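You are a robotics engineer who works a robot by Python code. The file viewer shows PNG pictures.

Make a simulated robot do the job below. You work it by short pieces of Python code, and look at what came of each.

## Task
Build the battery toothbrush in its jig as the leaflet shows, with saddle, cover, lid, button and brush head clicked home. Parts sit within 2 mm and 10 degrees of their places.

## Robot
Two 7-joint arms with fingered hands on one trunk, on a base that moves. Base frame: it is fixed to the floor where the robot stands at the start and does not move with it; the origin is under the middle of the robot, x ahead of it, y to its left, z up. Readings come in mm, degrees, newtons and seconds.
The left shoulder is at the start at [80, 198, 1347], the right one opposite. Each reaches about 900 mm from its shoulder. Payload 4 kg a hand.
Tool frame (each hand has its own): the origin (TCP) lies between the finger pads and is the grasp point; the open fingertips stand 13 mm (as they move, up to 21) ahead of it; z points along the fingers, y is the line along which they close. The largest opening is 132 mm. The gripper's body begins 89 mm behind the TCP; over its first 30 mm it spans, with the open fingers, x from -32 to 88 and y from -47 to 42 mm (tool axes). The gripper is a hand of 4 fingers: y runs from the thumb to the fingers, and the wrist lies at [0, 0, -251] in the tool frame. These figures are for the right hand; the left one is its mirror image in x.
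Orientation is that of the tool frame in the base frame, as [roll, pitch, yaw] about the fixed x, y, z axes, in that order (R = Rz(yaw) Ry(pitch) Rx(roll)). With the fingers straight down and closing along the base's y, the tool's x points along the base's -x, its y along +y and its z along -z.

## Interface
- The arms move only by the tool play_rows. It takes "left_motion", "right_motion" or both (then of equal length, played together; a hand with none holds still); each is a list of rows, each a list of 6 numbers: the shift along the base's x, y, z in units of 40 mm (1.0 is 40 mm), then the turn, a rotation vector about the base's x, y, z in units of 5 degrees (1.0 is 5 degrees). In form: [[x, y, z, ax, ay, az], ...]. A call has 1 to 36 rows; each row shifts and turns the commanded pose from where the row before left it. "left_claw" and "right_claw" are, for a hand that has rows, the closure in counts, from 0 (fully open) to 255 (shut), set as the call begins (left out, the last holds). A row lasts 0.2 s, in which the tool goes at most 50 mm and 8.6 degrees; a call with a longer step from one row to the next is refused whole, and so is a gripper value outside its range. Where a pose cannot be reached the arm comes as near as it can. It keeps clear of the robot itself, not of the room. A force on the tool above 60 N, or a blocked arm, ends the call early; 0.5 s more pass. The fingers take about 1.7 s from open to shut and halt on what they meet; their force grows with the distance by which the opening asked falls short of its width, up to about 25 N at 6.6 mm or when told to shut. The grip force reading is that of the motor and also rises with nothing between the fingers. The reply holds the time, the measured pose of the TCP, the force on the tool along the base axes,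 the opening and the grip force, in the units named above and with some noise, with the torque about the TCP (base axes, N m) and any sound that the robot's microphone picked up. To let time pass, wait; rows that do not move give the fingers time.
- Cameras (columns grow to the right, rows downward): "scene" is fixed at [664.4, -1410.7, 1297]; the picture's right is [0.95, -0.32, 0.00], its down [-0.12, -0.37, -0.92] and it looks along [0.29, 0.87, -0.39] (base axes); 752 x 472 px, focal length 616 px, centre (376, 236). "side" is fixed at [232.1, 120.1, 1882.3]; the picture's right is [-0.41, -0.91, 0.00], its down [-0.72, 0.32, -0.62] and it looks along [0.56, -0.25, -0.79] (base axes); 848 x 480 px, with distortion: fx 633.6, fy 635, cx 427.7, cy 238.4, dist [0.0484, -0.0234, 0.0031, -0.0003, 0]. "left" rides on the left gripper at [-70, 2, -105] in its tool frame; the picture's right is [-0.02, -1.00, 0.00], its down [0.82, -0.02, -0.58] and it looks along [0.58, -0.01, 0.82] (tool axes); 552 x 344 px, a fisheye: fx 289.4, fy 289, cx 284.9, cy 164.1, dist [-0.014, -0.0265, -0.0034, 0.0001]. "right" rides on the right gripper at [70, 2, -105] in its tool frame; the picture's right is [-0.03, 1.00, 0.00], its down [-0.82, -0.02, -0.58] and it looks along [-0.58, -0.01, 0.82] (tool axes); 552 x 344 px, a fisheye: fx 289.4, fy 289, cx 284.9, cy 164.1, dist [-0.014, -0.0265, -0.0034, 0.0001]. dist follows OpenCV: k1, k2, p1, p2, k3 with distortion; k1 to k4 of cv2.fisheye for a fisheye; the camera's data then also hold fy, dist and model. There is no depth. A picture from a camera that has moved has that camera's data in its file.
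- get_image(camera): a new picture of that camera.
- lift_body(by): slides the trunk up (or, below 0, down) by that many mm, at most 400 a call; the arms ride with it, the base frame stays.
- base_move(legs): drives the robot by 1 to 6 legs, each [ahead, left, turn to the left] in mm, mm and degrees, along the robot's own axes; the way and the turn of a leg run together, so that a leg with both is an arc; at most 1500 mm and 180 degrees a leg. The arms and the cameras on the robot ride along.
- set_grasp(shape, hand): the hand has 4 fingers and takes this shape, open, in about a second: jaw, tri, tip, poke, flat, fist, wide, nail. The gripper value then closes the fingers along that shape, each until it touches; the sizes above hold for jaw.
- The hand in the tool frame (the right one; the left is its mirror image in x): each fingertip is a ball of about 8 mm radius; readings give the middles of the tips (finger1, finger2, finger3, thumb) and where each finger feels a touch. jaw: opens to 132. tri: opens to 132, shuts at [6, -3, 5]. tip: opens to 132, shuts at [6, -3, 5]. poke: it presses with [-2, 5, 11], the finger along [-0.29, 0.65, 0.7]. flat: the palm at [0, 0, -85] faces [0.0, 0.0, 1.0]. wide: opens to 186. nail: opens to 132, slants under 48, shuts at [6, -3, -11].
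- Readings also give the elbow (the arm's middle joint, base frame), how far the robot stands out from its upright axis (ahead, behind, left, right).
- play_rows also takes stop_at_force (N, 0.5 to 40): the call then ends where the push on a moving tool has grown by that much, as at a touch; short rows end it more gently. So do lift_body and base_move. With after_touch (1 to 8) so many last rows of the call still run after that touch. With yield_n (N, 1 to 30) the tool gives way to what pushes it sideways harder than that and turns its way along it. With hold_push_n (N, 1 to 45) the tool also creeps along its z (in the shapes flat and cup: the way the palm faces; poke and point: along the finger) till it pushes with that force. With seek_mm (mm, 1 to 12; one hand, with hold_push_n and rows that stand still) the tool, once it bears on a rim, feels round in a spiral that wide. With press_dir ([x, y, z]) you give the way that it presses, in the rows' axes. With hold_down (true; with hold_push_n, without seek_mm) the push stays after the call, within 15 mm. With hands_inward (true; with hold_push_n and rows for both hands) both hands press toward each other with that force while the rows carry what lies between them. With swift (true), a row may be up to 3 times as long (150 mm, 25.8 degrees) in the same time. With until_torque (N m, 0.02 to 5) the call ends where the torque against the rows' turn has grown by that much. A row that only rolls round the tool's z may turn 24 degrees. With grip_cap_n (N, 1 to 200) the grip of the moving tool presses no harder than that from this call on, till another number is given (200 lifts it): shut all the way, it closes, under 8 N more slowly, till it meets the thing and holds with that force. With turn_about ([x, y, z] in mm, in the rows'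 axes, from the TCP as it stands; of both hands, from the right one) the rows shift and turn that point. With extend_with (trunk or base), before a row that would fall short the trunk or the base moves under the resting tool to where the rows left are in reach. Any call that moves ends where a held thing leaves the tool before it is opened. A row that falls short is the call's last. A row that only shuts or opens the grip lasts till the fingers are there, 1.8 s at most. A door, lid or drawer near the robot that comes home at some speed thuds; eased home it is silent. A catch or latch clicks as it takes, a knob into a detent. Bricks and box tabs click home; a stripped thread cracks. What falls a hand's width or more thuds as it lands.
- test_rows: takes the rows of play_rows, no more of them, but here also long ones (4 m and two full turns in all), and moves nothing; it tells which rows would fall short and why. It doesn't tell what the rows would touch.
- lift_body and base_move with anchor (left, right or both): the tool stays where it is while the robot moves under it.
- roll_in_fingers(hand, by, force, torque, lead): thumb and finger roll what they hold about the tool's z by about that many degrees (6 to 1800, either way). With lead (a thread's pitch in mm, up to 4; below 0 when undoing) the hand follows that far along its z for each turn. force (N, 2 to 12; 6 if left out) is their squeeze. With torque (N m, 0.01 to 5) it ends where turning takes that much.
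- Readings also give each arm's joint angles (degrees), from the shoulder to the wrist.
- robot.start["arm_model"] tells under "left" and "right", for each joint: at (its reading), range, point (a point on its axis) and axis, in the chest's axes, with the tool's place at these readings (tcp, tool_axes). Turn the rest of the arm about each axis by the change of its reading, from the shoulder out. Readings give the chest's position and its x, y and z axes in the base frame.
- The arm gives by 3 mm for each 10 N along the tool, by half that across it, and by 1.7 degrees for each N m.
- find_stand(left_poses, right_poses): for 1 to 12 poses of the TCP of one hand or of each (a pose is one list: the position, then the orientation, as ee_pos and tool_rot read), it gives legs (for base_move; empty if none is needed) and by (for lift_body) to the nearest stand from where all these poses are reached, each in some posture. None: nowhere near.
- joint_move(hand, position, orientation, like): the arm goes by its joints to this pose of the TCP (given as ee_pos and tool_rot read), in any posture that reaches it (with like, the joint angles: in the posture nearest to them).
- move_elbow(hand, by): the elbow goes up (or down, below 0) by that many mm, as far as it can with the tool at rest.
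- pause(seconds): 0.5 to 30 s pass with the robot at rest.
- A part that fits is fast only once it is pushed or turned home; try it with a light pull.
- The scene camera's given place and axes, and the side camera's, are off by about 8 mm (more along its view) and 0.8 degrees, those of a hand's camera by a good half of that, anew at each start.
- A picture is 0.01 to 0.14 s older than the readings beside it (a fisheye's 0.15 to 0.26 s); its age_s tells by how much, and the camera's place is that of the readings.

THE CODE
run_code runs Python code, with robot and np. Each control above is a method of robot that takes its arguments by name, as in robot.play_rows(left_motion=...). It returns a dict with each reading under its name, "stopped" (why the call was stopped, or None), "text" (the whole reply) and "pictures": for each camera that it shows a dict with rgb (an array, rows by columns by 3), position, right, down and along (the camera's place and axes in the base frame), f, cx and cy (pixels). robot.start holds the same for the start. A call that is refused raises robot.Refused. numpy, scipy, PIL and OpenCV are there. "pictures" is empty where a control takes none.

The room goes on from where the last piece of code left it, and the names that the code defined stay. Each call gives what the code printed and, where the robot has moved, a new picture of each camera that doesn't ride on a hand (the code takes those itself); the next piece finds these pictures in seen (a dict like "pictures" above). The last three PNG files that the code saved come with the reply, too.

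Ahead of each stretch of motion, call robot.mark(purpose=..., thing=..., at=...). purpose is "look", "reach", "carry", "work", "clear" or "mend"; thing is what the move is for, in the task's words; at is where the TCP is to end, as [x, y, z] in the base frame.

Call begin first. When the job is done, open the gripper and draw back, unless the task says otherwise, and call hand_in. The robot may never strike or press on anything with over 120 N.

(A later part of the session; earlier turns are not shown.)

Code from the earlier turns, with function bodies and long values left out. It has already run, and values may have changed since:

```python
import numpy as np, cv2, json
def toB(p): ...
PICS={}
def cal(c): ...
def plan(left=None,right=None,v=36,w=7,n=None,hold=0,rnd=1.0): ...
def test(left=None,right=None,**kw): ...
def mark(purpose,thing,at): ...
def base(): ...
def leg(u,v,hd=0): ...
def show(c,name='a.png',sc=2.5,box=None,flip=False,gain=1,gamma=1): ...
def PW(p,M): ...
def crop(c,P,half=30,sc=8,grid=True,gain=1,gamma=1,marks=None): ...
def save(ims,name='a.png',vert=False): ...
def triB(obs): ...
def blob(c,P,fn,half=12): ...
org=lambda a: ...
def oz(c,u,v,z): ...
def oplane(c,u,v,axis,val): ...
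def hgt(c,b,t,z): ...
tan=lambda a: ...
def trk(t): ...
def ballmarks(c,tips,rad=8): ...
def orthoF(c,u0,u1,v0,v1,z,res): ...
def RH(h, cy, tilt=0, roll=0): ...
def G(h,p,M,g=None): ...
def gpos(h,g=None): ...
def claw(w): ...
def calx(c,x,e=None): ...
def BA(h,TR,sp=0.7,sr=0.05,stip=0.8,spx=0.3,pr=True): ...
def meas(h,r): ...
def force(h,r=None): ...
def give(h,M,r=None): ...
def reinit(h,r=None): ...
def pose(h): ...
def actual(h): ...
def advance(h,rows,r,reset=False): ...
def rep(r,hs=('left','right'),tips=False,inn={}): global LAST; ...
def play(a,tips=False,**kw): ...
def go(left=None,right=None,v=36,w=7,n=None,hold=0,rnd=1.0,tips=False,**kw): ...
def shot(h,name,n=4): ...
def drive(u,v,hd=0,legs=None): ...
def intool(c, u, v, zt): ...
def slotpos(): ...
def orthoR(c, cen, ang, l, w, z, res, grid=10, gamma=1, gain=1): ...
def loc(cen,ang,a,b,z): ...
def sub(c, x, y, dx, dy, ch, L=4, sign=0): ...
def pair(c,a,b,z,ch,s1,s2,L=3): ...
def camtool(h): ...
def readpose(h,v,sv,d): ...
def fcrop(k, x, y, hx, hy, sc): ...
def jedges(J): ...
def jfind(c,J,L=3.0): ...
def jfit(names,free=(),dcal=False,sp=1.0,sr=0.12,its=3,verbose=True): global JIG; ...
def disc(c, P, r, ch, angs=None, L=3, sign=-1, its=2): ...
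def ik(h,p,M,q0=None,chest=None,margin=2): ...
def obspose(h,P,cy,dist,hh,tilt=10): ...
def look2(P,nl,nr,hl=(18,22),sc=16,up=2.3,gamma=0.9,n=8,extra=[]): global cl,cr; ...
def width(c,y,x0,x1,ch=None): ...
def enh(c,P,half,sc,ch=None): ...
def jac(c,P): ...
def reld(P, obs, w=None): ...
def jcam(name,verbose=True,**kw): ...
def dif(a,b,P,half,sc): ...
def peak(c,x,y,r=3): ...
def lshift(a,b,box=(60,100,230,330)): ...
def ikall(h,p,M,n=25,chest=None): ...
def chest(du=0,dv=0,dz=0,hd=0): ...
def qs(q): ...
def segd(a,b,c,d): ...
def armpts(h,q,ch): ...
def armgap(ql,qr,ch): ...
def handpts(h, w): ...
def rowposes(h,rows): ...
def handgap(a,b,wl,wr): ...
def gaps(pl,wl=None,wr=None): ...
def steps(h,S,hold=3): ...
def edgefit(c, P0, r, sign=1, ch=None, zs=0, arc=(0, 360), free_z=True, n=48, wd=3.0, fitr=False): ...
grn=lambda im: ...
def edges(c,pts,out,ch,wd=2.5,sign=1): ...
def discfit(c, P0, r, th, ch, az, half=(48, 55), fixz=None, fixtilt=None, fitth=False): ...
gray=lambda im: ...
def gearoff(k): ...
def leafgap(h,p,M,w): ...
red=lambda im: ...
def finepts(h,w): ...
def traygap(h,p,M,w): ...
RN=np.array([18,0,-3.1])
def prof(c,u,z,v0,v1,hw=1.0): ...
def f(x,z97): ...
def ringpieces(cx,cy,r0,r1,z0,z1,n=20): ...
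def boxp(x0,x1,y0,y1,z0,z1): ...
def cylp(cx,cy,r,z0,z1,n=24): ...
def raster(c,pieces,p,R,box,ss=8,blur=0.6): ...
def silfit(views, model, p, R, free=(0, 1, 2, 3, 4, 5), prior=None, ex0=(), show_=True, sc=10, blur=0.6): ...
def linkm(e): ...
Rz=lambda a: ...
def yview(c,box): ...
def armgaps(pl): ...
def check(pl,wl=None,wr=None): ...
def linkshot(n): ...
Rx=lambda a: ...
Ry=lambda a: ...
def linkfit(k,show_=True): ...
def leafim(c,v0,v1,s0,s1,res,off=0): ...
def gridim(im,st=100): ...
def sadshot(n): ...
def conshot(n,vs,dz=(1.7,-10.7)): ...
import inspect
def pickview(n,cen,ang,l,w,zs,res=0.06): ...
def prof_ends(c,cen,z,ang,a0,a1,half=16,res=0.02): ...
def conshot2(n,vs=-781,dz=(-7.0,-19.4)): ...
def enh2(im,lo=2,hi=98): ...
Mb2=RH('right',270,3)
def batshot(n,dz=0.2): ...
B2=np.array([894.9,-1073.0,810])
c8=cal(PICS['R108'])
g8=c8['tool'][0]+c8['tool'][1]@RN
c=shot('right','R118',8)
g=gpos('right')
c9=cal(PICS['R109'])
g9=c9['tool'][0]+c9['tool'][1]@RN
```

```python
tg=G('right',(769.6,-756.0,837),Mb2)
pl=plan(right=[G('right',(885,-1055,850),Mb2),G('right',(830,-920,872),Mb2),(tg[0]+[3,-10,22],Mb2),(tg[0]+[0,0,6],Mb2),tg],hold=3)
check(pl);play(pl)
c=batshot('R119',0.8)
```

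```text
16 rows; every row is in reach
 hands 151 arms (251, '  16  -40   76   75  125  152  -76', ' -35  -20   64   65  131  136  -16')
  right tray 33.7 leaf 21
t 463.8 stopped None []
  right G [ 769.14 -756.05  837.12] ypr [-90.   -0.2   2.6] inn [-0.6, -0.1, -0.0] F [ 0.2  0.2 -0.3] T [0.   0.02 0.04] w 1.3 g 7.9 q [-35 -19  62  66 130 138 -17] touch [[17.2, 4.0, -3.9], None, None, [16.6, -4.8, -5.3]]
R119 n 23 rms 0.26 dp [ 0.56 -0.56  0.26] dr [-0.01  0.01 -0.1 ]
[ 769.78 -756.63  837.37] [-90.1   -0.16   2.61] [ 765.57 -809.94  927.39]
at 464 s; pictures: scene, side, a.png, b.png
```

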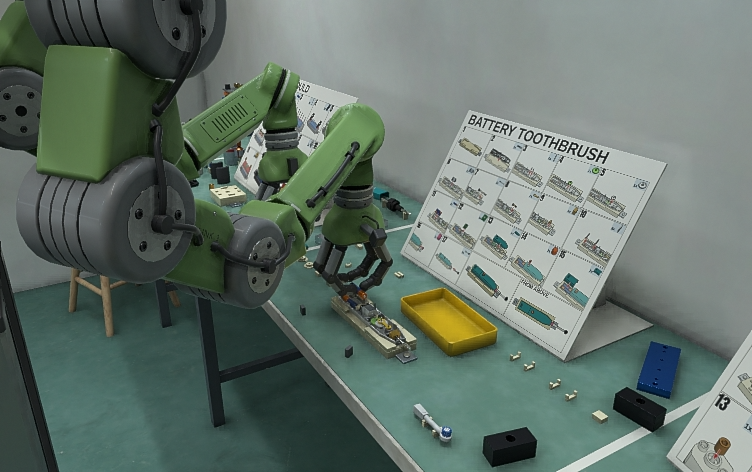

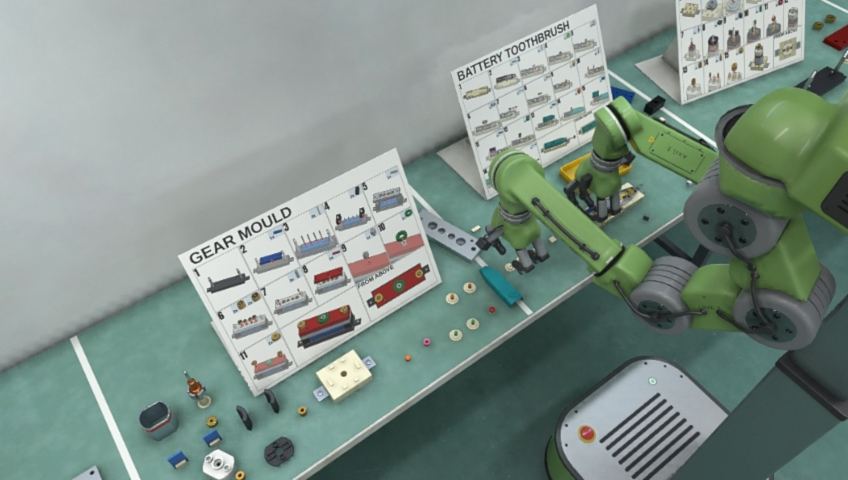

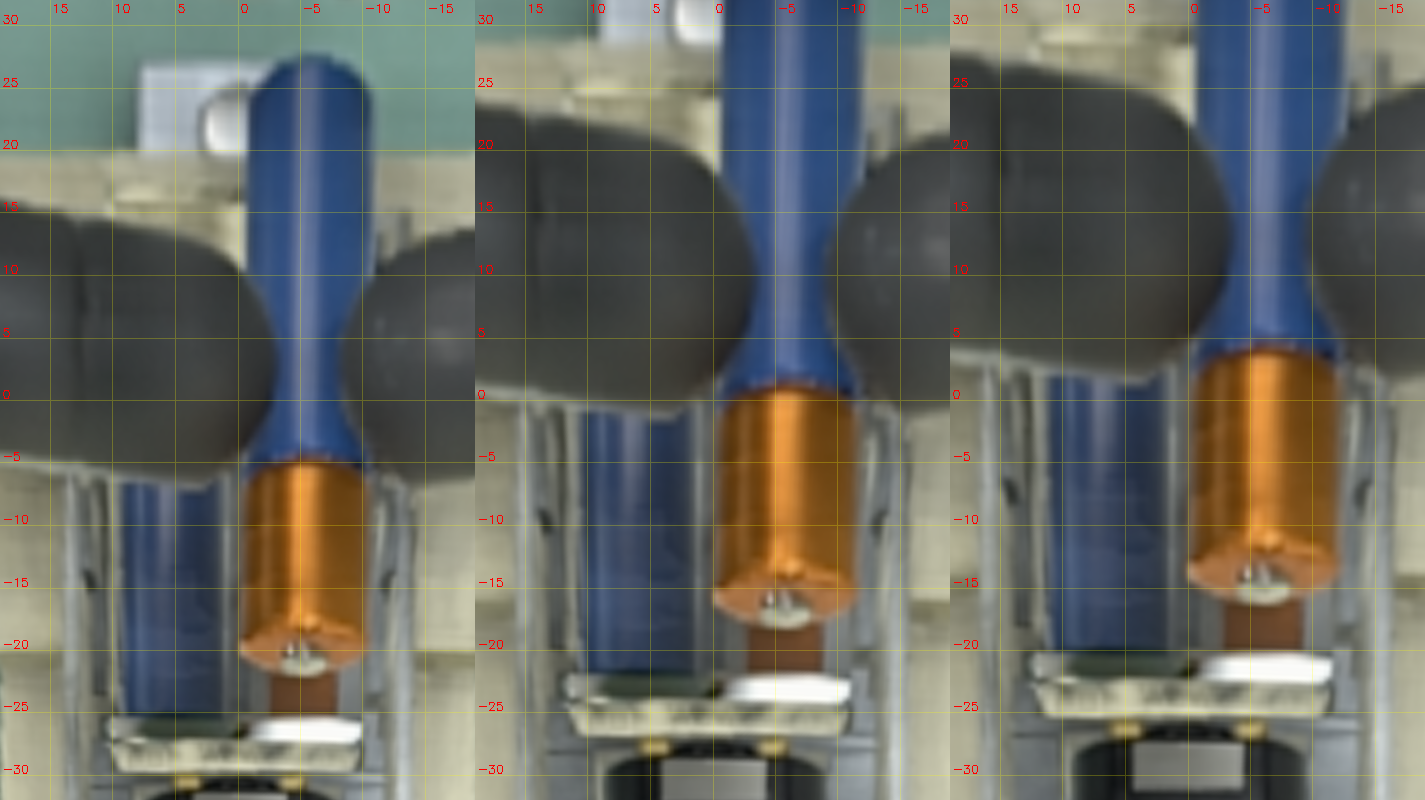

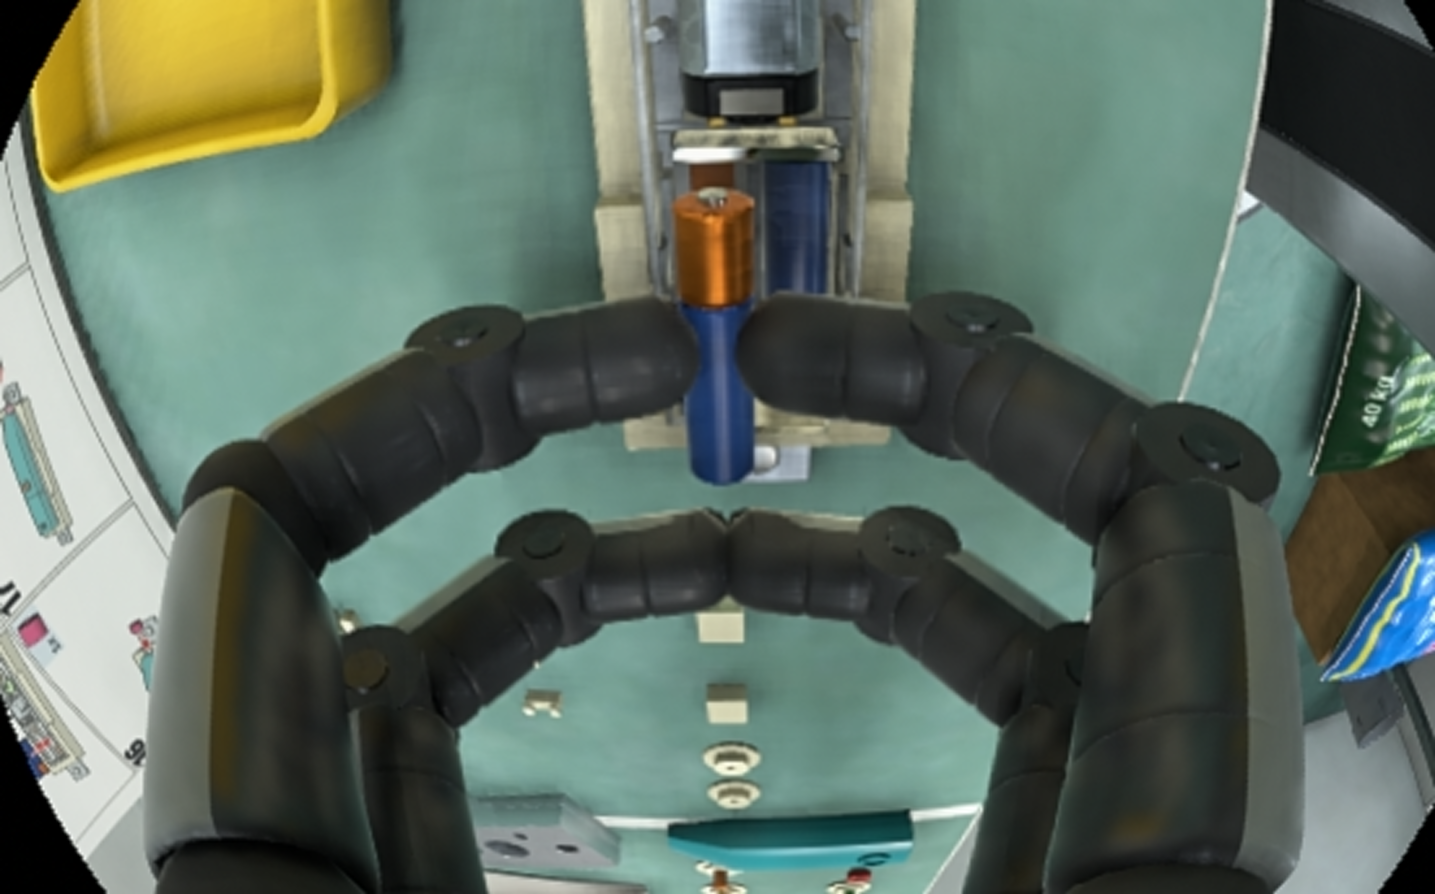

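```python
play(steps('right',[[0.2,0,-1.6],[0.1,0,-1.6],[0,0,-1.4],[0,0,-1.2],[0,0,-1.0]],3))
c=batshot('R120',0.8)
```

```text
t 465.5 stopped None []
  right G [ 769.62 -756.71  830.57] ypr [-90.   -0.2   2.6] inn [0.4, -1.5, 0.6] F [ 0.1 -0.1 -0.3] T [-0.03  0.03 -0.04] w 1.3 g 7.9 q [-34 -19  61  67 131 137 -16] touch [[16.9, 3.9, -4.0], None, None, [16.4, -5.0, -5.2]]
R120 n 16 rms 0.29 dp [ 0.58 -0.97  0.36] dr [-0.04 -0.02 -0.06]
[ 770.29 -757.75  830.9 ] [-90.06  -0.17   2.55] [ 766.14 -810.98  920.97]
at 466 s; pictures: scene, side, a.png, b.png
```

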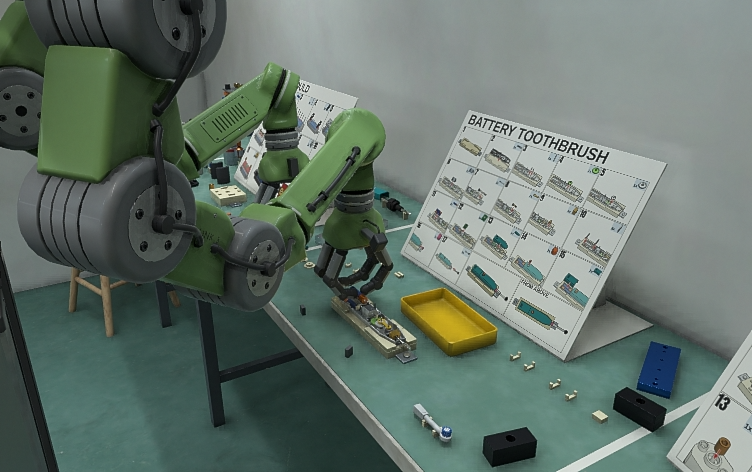

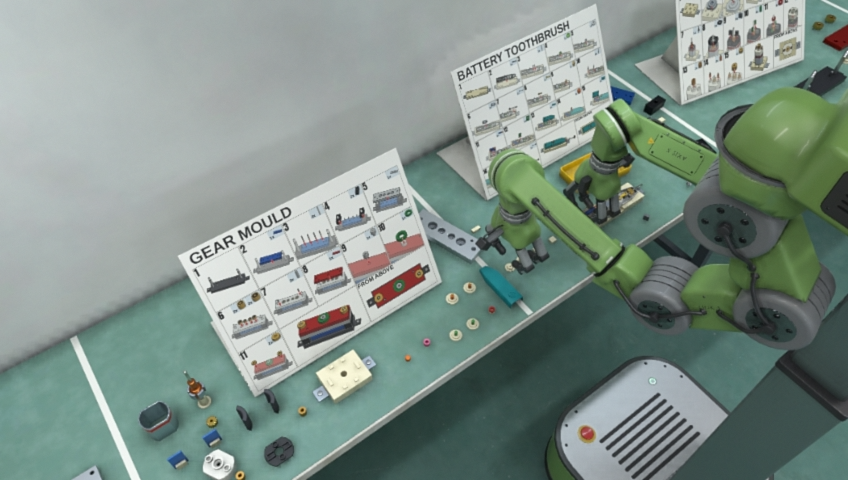

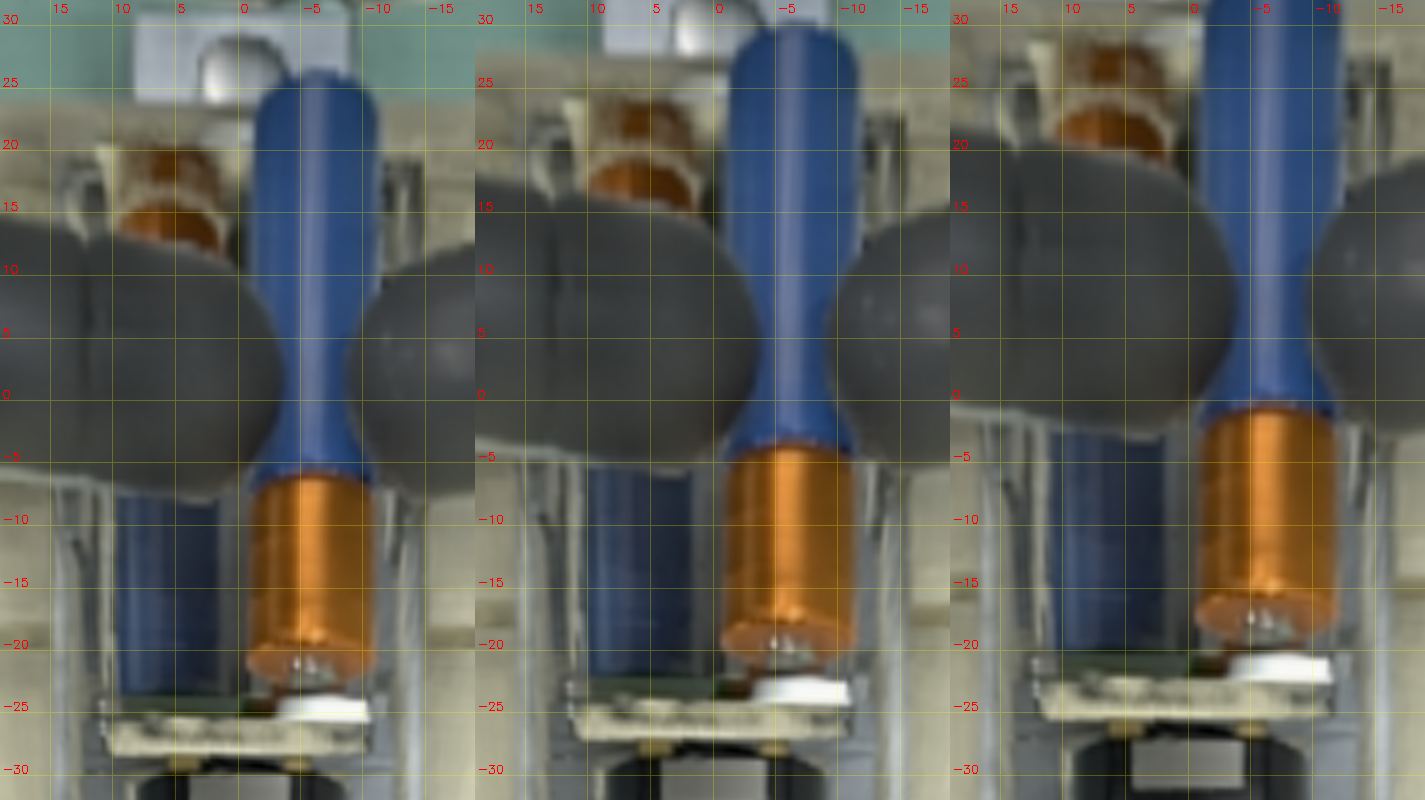

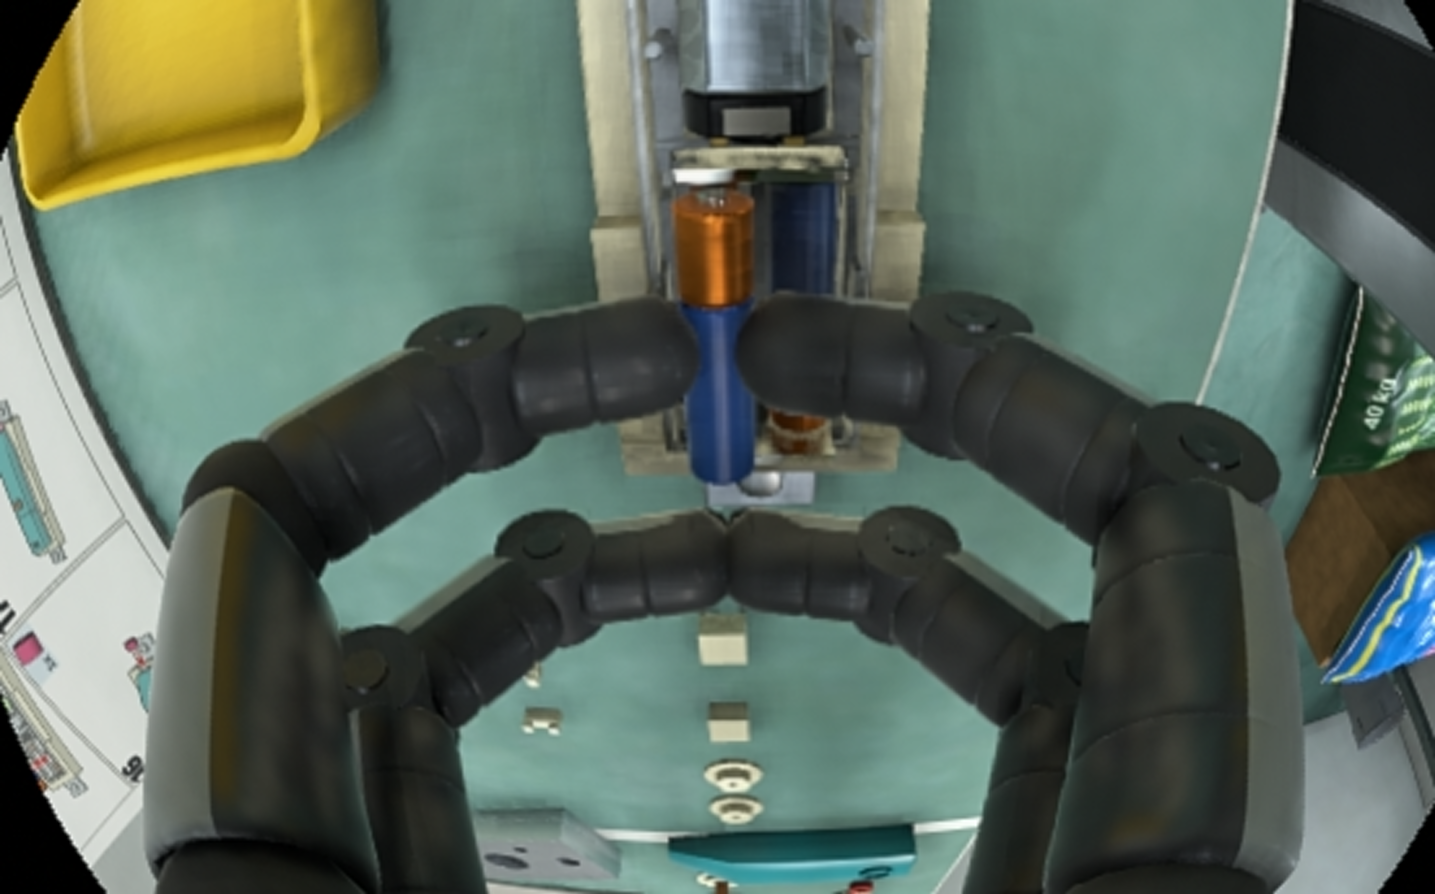

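```python
play(steps('right',[[0,0.6,-0.3],[0,0.5,-0.6],[0,0,-0.8],[0,0,-0.8],[0,0,-0.8],[0,0,-0.8]],3),stop_at_force=2.5)
c=batshot('R121',0.8)
```

```text
t 467.5 stopped None []
  right G [ 770.   -755.32  826.08] ypr [-90.   -0.2   2.6] inn [1.2, 0.9, -1.3] F [-0.1  0.1 -0.1] T [ 0.02  0.03 -0.01] w 1.3 g 8.2 q [-35 -18  60  66 132 136 -15] touch [[16.5, 3.8, -3.9], None, None, [17.8, -5.4, -4.9]]
R121 n 12 rms 0.2 dp [ 1.21 -0.16  0.05] dr [-0.01  0.02 -0.35]
R121 n 12 rms 0.38 dp [ 1.46 -0.15  0.05] dr [-0.  0. -0.]
[ 771.46 -755.47  826.13] [-89.99  -0.2    2.58] [ 767.42 -808.75  916.18]
at 468 s; pictures: scene, side, a.png, b.png
```

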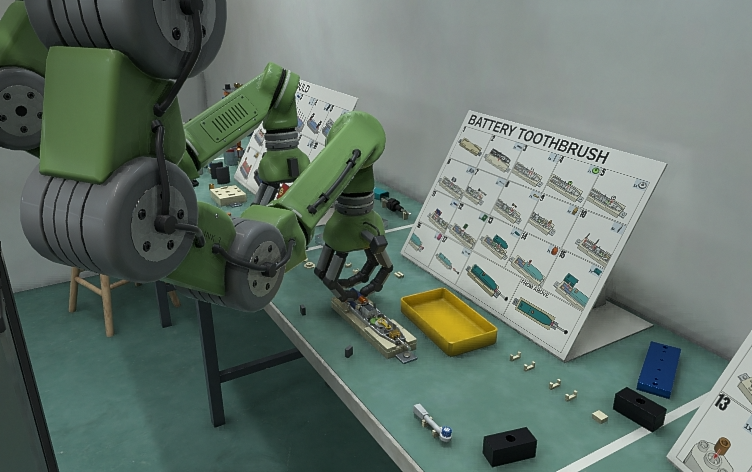

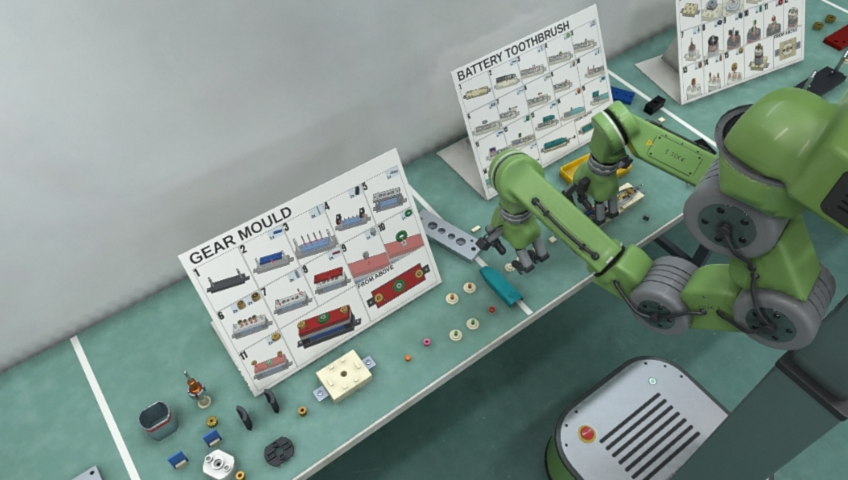

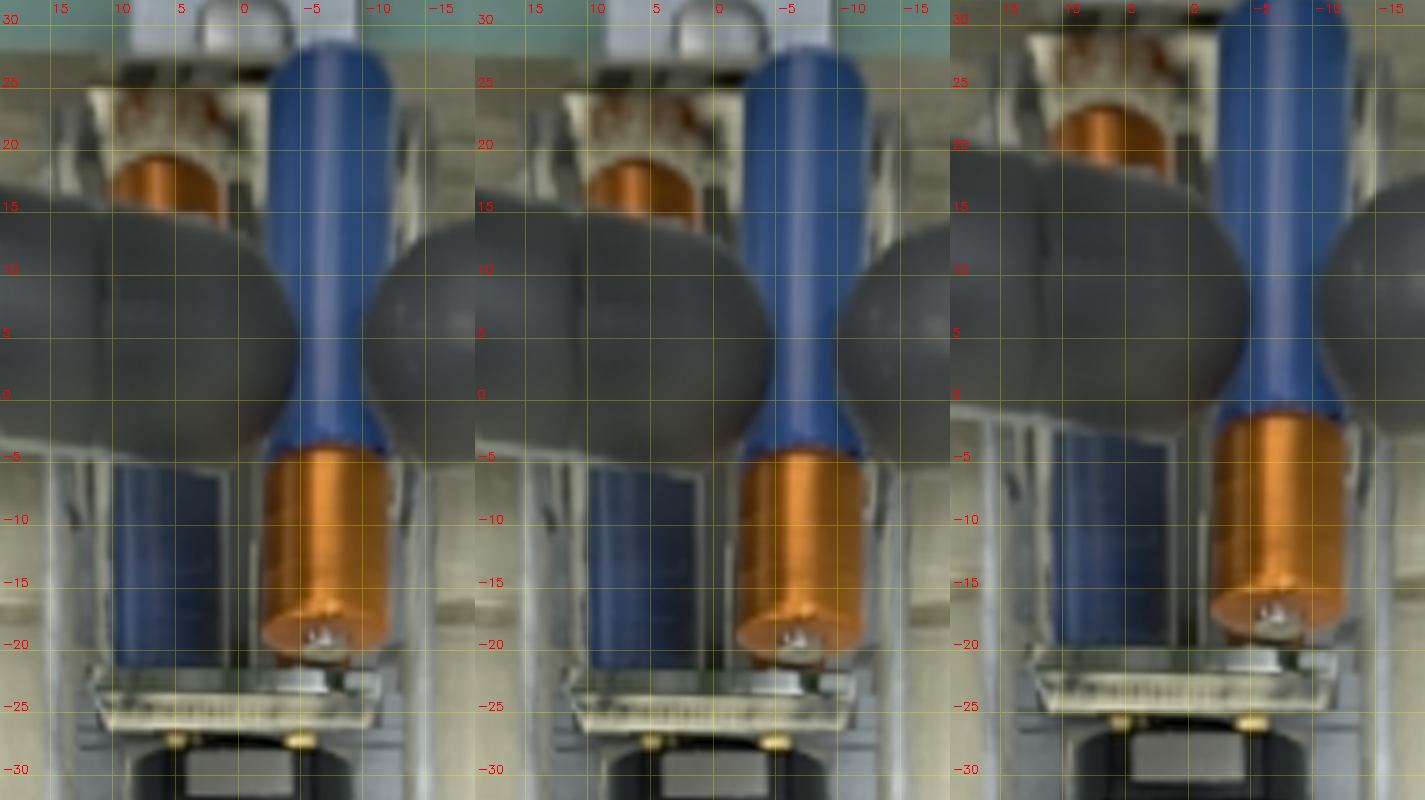

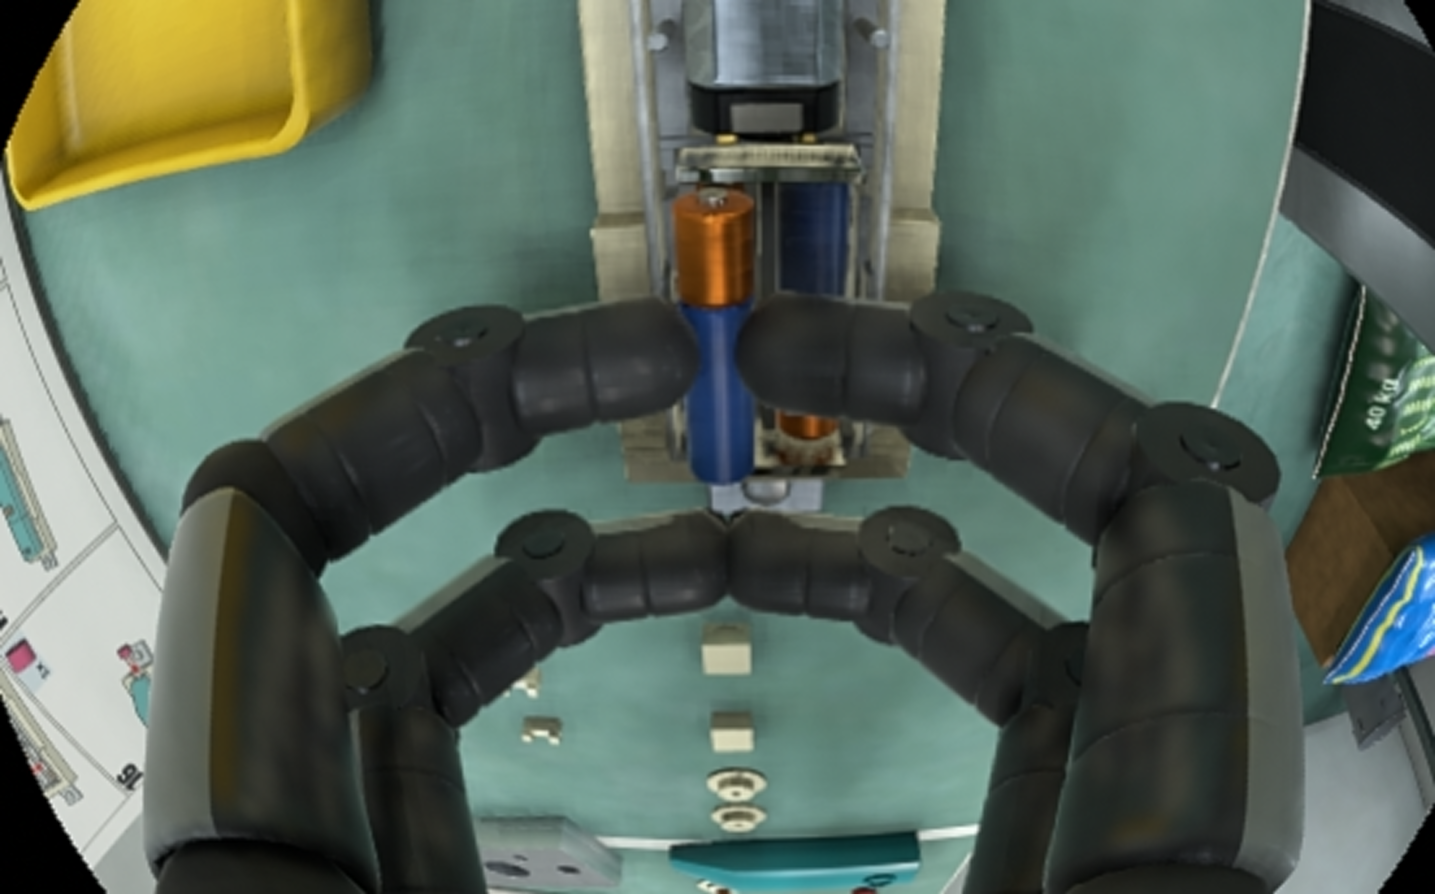

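```python
play(steps('right',[[-0.7,-0.5,0]],1))
mark('clear','battery',G('right',(768,-790,862),Mb2)[0])
play(steps('right',[],3),right_claw=claw(10))
play(steps('right',[[0,0,3],[0,-2,7],[-1,-6,10],[-2,-12,10]],2))
c=batshot('R122',-35)
```

```text
t 468.3 stopped None []
  right G [ 769.28 -755.92  825.99] ypr [-90.   -0.2   2.6] inn [-0.1, -0.4, -0.4] F [-0.8  0.6  0.2] T [ 0.02 -0.02 -0.01] w 1.3 g 7.9 q [-35 -18  60  67 132 136 -15] touch [[16.6, 3.9, -4.0], None, None, [17.9, -5.1, -5.4]]
t 469.7 stopped None []
  right G [ 769.28 -755.92  825.99] ypr [-90.   -0.2   2.6] inn [-0.6, -0.1, -0.5] F [-0.   0.1  0.1] T [0.   0.   0.01] w 9.3 g 0.1 q [-35 -18  60  67 132 136 -15] touch None
t 471.0 stopped None []
  right G [ 766.5  -775.71  856.  ] ypr [-90.   -0.2   2.6] inn [0.9, 0.9, 0.0] F [-0.  -0.2  0.1] T [ 0.03  0.   -0.02] w 9.4 g 0.2 q [-32 -23  67  67 127 142 -22] touch None
R122 n 21 rms 0.21 dp [1.26 0.59 0.67] dr [ 0.01 -0.01 -0.16]
[ 767.92 -775.1   856.68] [-90.14  -0.16   2.57] [ 763.69 -828.36  946.74]
at 471 s; pictures: scene, side, a.png, b.png
```

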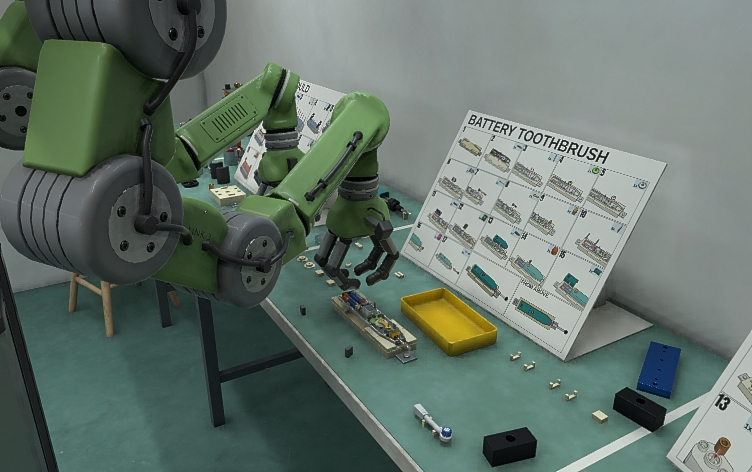

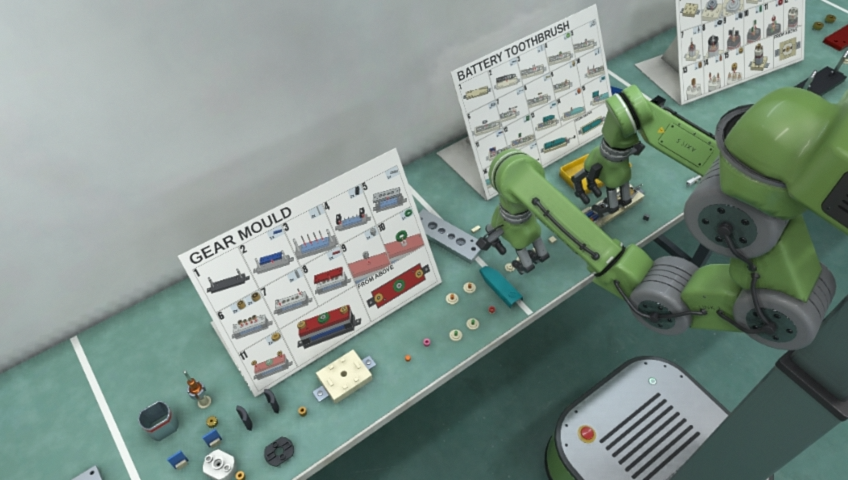

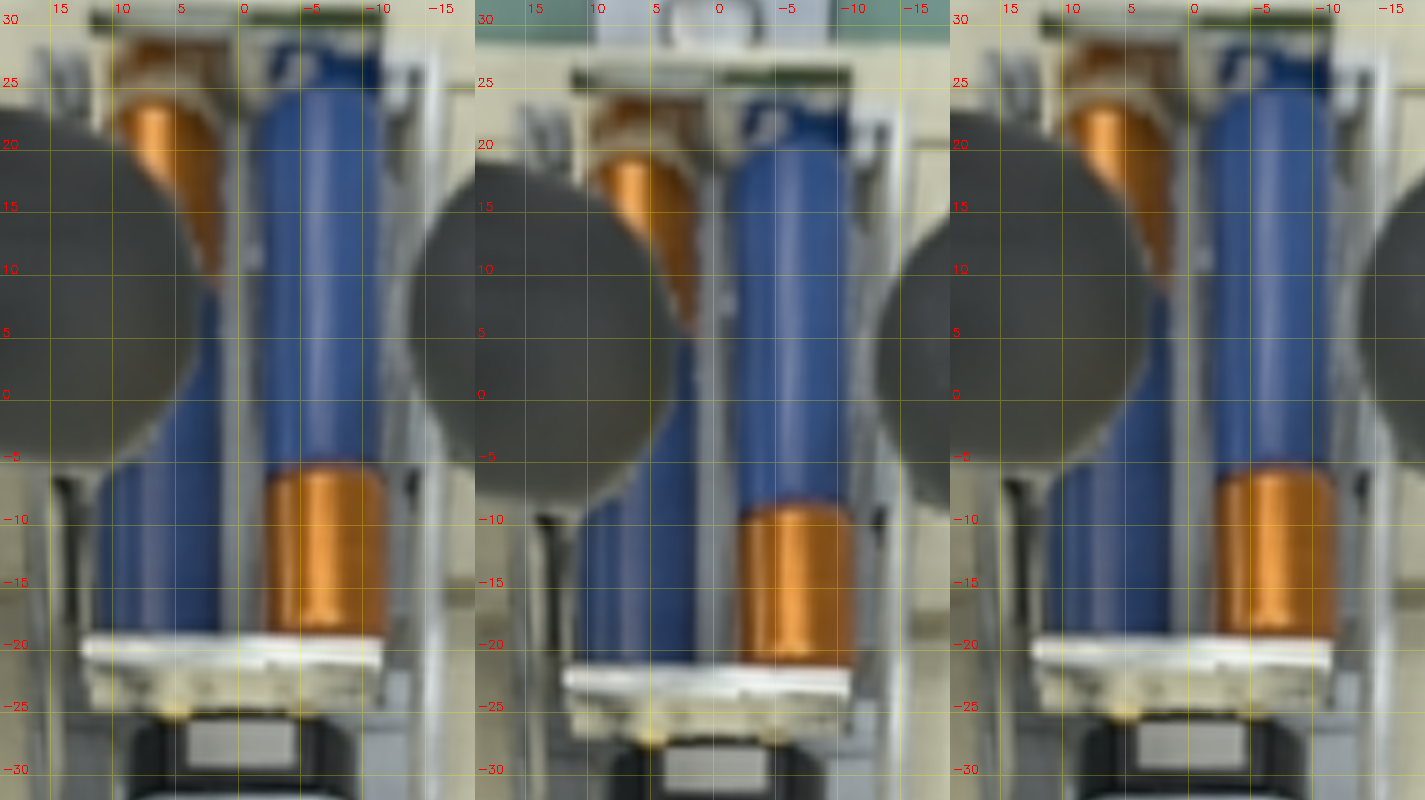

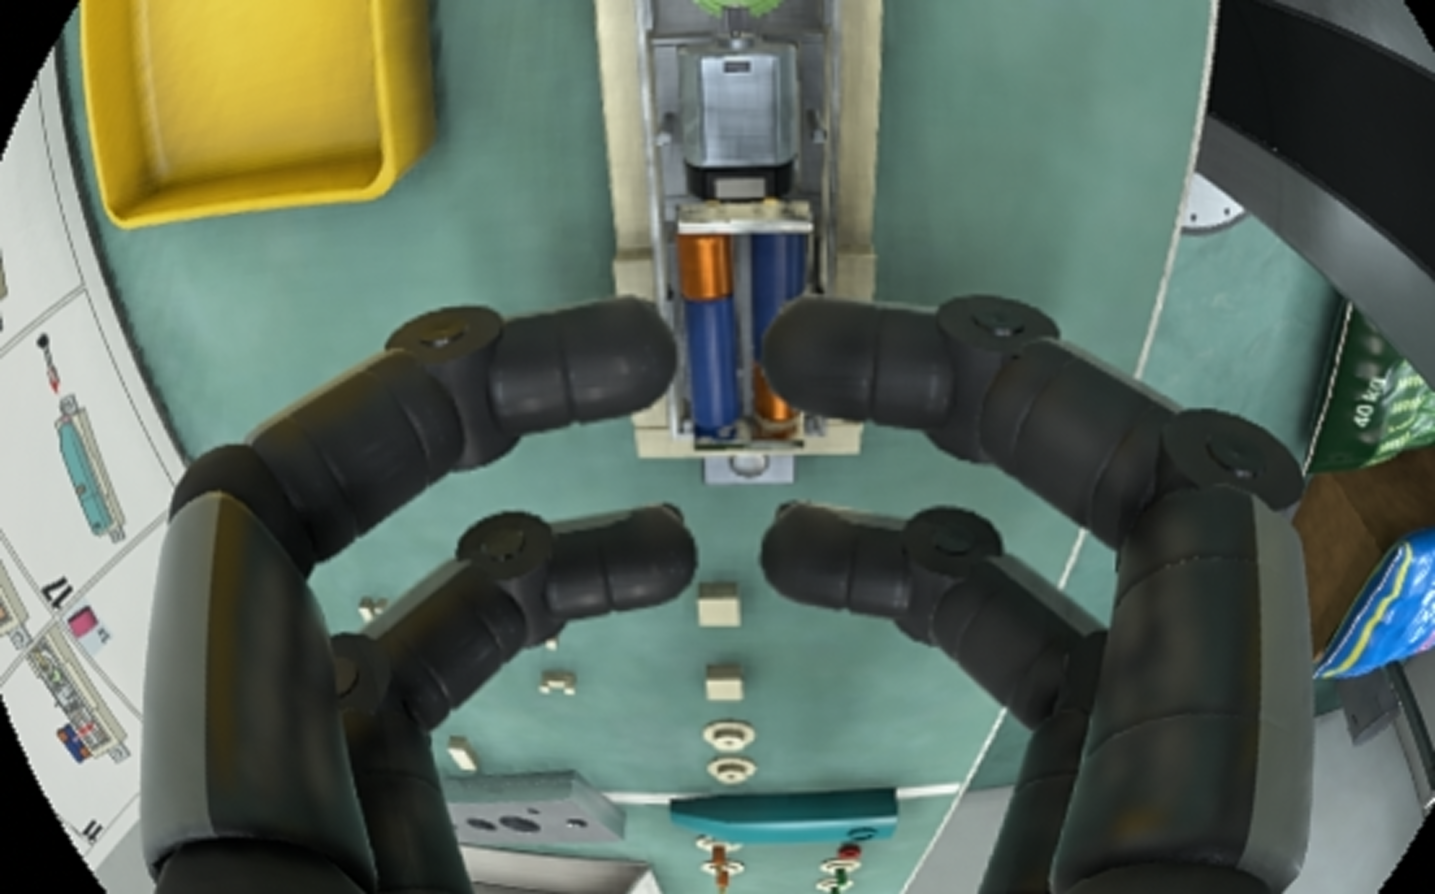

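```python
for k,c in PICS.items():
    if 'cam' not in c or c['cam'] not in ('left','right'): print(k,type(c));continue
    p=toB(c['position'])
    if p[1]>-480: print(k,p.round(0),toB(c['along']).round(2))
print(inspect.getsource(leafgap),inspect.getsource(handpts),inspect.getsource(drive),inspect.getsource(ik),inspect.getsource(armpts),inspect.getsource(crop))
```

```text
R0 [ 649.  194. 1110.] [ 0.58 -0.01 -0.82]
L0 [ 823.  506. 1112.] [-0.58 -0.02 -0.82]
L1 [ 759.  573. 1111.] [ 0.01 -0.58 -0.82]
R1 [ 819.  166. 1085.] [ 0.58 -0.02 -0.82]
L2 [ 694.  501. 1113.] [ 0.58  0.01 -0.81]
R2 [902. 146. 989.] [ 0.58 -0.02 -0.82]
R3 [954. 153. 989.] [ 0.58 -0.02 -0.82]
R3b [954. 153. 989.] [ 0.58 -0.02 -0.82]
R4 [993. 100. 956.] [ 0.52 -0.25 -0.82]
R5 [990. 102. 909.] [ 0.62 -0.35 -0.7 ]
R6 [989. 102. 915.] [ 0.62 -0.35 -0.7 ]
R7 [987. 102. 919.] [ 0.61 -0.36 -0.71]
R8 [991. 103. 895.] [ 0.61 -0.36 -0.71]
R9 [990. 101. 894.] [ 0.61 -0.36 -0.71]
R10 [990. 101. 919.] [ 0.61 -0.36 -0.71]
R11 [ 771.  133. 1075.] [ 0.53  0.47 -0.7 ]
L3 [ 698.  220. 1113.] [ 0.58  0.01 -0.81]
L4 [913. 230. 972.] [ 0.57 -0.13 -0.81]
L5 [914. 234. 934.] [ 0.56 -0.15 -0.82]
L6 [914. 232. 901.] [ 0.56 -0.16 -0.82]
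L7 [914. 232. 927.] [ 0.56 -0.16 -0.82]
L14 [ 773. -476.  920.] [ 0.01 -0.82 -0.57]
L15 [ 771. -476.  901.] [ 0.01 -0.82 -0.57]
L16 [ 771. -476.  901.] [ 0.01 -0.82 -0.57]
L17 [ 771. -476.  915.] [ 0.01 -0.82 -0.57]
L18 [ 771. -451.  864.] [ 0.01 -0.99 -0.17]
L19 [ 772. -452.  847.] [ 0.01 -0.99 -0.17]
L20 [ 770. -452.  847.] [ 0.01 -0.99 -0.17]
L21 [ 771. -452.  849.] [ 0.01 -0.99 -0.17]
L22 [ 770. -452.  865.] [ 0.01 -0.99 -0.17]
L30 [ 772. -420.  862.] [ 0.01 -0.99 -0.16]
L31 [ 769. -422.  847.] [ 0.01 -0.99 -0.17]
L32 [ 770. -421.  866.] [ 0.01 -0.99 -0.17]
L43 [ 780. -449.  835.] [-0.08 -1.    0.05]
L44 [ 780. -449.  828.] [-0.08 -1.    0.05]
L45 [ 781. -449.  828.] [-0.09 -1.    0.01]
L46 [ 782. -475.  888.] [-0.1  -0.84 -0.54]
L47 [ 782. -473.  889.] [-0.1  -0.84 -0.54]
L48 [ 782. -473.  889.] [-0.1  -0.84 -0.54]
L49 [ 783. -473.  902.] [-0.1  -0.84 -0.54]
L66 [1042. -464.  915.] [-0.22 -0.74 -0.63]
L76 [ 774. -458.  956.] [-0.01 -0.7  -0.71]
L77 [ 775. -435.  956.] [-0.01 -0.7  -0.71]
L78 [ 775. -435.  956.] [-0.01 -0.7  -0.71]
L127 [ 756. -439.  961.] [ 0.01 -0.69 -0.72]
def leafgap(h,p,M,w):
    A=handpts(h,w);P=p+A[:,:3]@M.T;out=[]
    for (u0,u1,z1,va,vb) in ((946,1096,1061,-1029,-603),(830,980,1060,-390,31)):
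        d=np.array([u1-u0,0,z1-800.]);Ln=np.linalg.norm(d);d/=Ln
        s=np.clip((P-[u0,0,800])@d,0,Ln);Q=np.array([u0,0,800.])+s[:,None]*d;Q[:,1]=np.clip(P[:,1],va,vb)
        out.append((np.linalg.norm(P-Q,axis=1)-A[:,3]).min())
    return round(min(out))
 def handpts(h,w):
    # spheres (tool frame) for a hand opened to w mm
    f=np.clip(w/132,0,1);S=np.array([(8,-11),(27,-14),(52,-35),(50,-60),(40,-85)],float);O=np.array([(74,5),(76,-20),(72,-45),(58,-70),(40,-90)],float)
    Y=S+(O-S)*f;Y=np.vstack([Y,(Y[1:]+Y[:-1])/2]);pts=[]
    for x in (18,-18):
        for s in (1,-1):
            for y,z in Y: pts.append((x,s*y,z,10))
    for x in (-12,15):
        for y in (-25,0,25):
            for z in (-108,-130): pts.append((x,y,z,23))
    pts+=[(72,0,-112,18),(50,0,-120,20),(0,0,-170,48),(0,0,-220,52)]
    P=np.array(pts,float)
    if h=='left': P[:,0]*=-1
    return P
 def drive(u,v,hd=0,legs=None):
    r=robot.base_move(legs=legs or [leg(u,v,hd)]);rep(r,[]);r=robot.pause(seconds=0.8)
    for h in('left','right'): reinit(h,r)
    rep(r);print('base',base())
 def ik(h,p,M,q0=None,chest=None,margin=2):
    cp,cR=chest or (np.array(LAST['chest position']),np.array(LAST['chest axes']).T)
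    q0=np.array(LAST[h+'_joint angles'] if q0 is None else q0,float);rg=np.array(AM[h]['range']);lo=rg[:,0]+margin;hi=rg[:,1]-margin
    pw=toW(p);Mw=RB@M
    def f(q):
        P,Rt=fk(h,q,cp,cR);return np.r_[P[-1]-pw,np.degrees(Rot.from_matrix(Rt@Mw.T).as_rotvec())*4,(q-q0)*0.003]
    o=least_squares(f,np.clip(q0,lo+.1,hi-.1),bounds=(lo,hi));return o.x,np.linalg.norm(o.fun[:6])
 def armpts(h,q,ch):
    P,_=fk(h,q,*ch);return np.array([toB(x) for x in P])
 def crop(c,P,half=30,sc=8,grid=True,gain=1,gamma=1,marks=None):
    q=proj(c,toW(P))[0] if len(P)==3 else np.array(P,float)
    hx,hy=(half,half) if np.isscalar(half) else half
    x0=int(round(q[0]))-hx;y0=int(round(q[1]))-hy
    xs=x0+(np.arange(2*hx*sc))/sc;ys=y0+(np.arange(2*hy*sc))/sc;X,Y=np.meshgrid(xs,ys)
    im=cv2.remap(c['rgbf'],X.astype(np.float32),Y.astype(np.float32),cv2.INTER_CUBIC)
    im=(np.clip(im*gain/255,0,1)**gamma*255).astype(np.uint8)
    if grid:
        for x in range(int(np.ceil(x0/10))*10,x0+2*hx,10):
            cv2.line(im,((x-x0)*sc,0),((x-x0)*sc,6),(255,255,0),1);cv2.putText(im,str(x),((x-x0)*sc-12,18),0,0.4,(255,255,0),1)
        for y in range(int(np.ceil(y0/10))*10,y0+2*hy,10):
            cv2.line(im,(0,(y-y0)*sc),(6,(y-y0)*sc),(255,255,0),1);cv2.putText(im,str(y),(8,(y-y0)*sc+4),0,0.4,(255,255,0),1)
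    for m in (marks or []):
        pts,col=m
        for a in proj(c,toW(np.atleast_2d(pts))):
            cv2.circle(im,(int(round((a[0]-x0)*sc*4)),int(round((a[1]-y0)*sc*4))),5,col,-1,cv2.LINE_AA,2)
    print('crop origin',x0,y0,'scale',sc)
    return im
at 471 s; pictures: none, as the robot has not moved
```

```python
def big(k,s=1.7):
    im=cv2.resize(PICS[k]['rgb'],None,fx=s,fy=s,interpolation=cv2.INTER_CUBIC);cv2.putText(im,k,(5,20),0,0.7,(255,255,0),2);return im
save([np.vstack([np.hstack([big('R3'),big('R4')]),np.hstack([big('R10'),big('L66')])])],'a.png')
save([np.vstack([np.hstack([big('R2'),big('R1')]),np.hstack([big('L118'),big('R5')])])],'b.png')
```

```text
at 471 s; pictures: a.png, b.png
```

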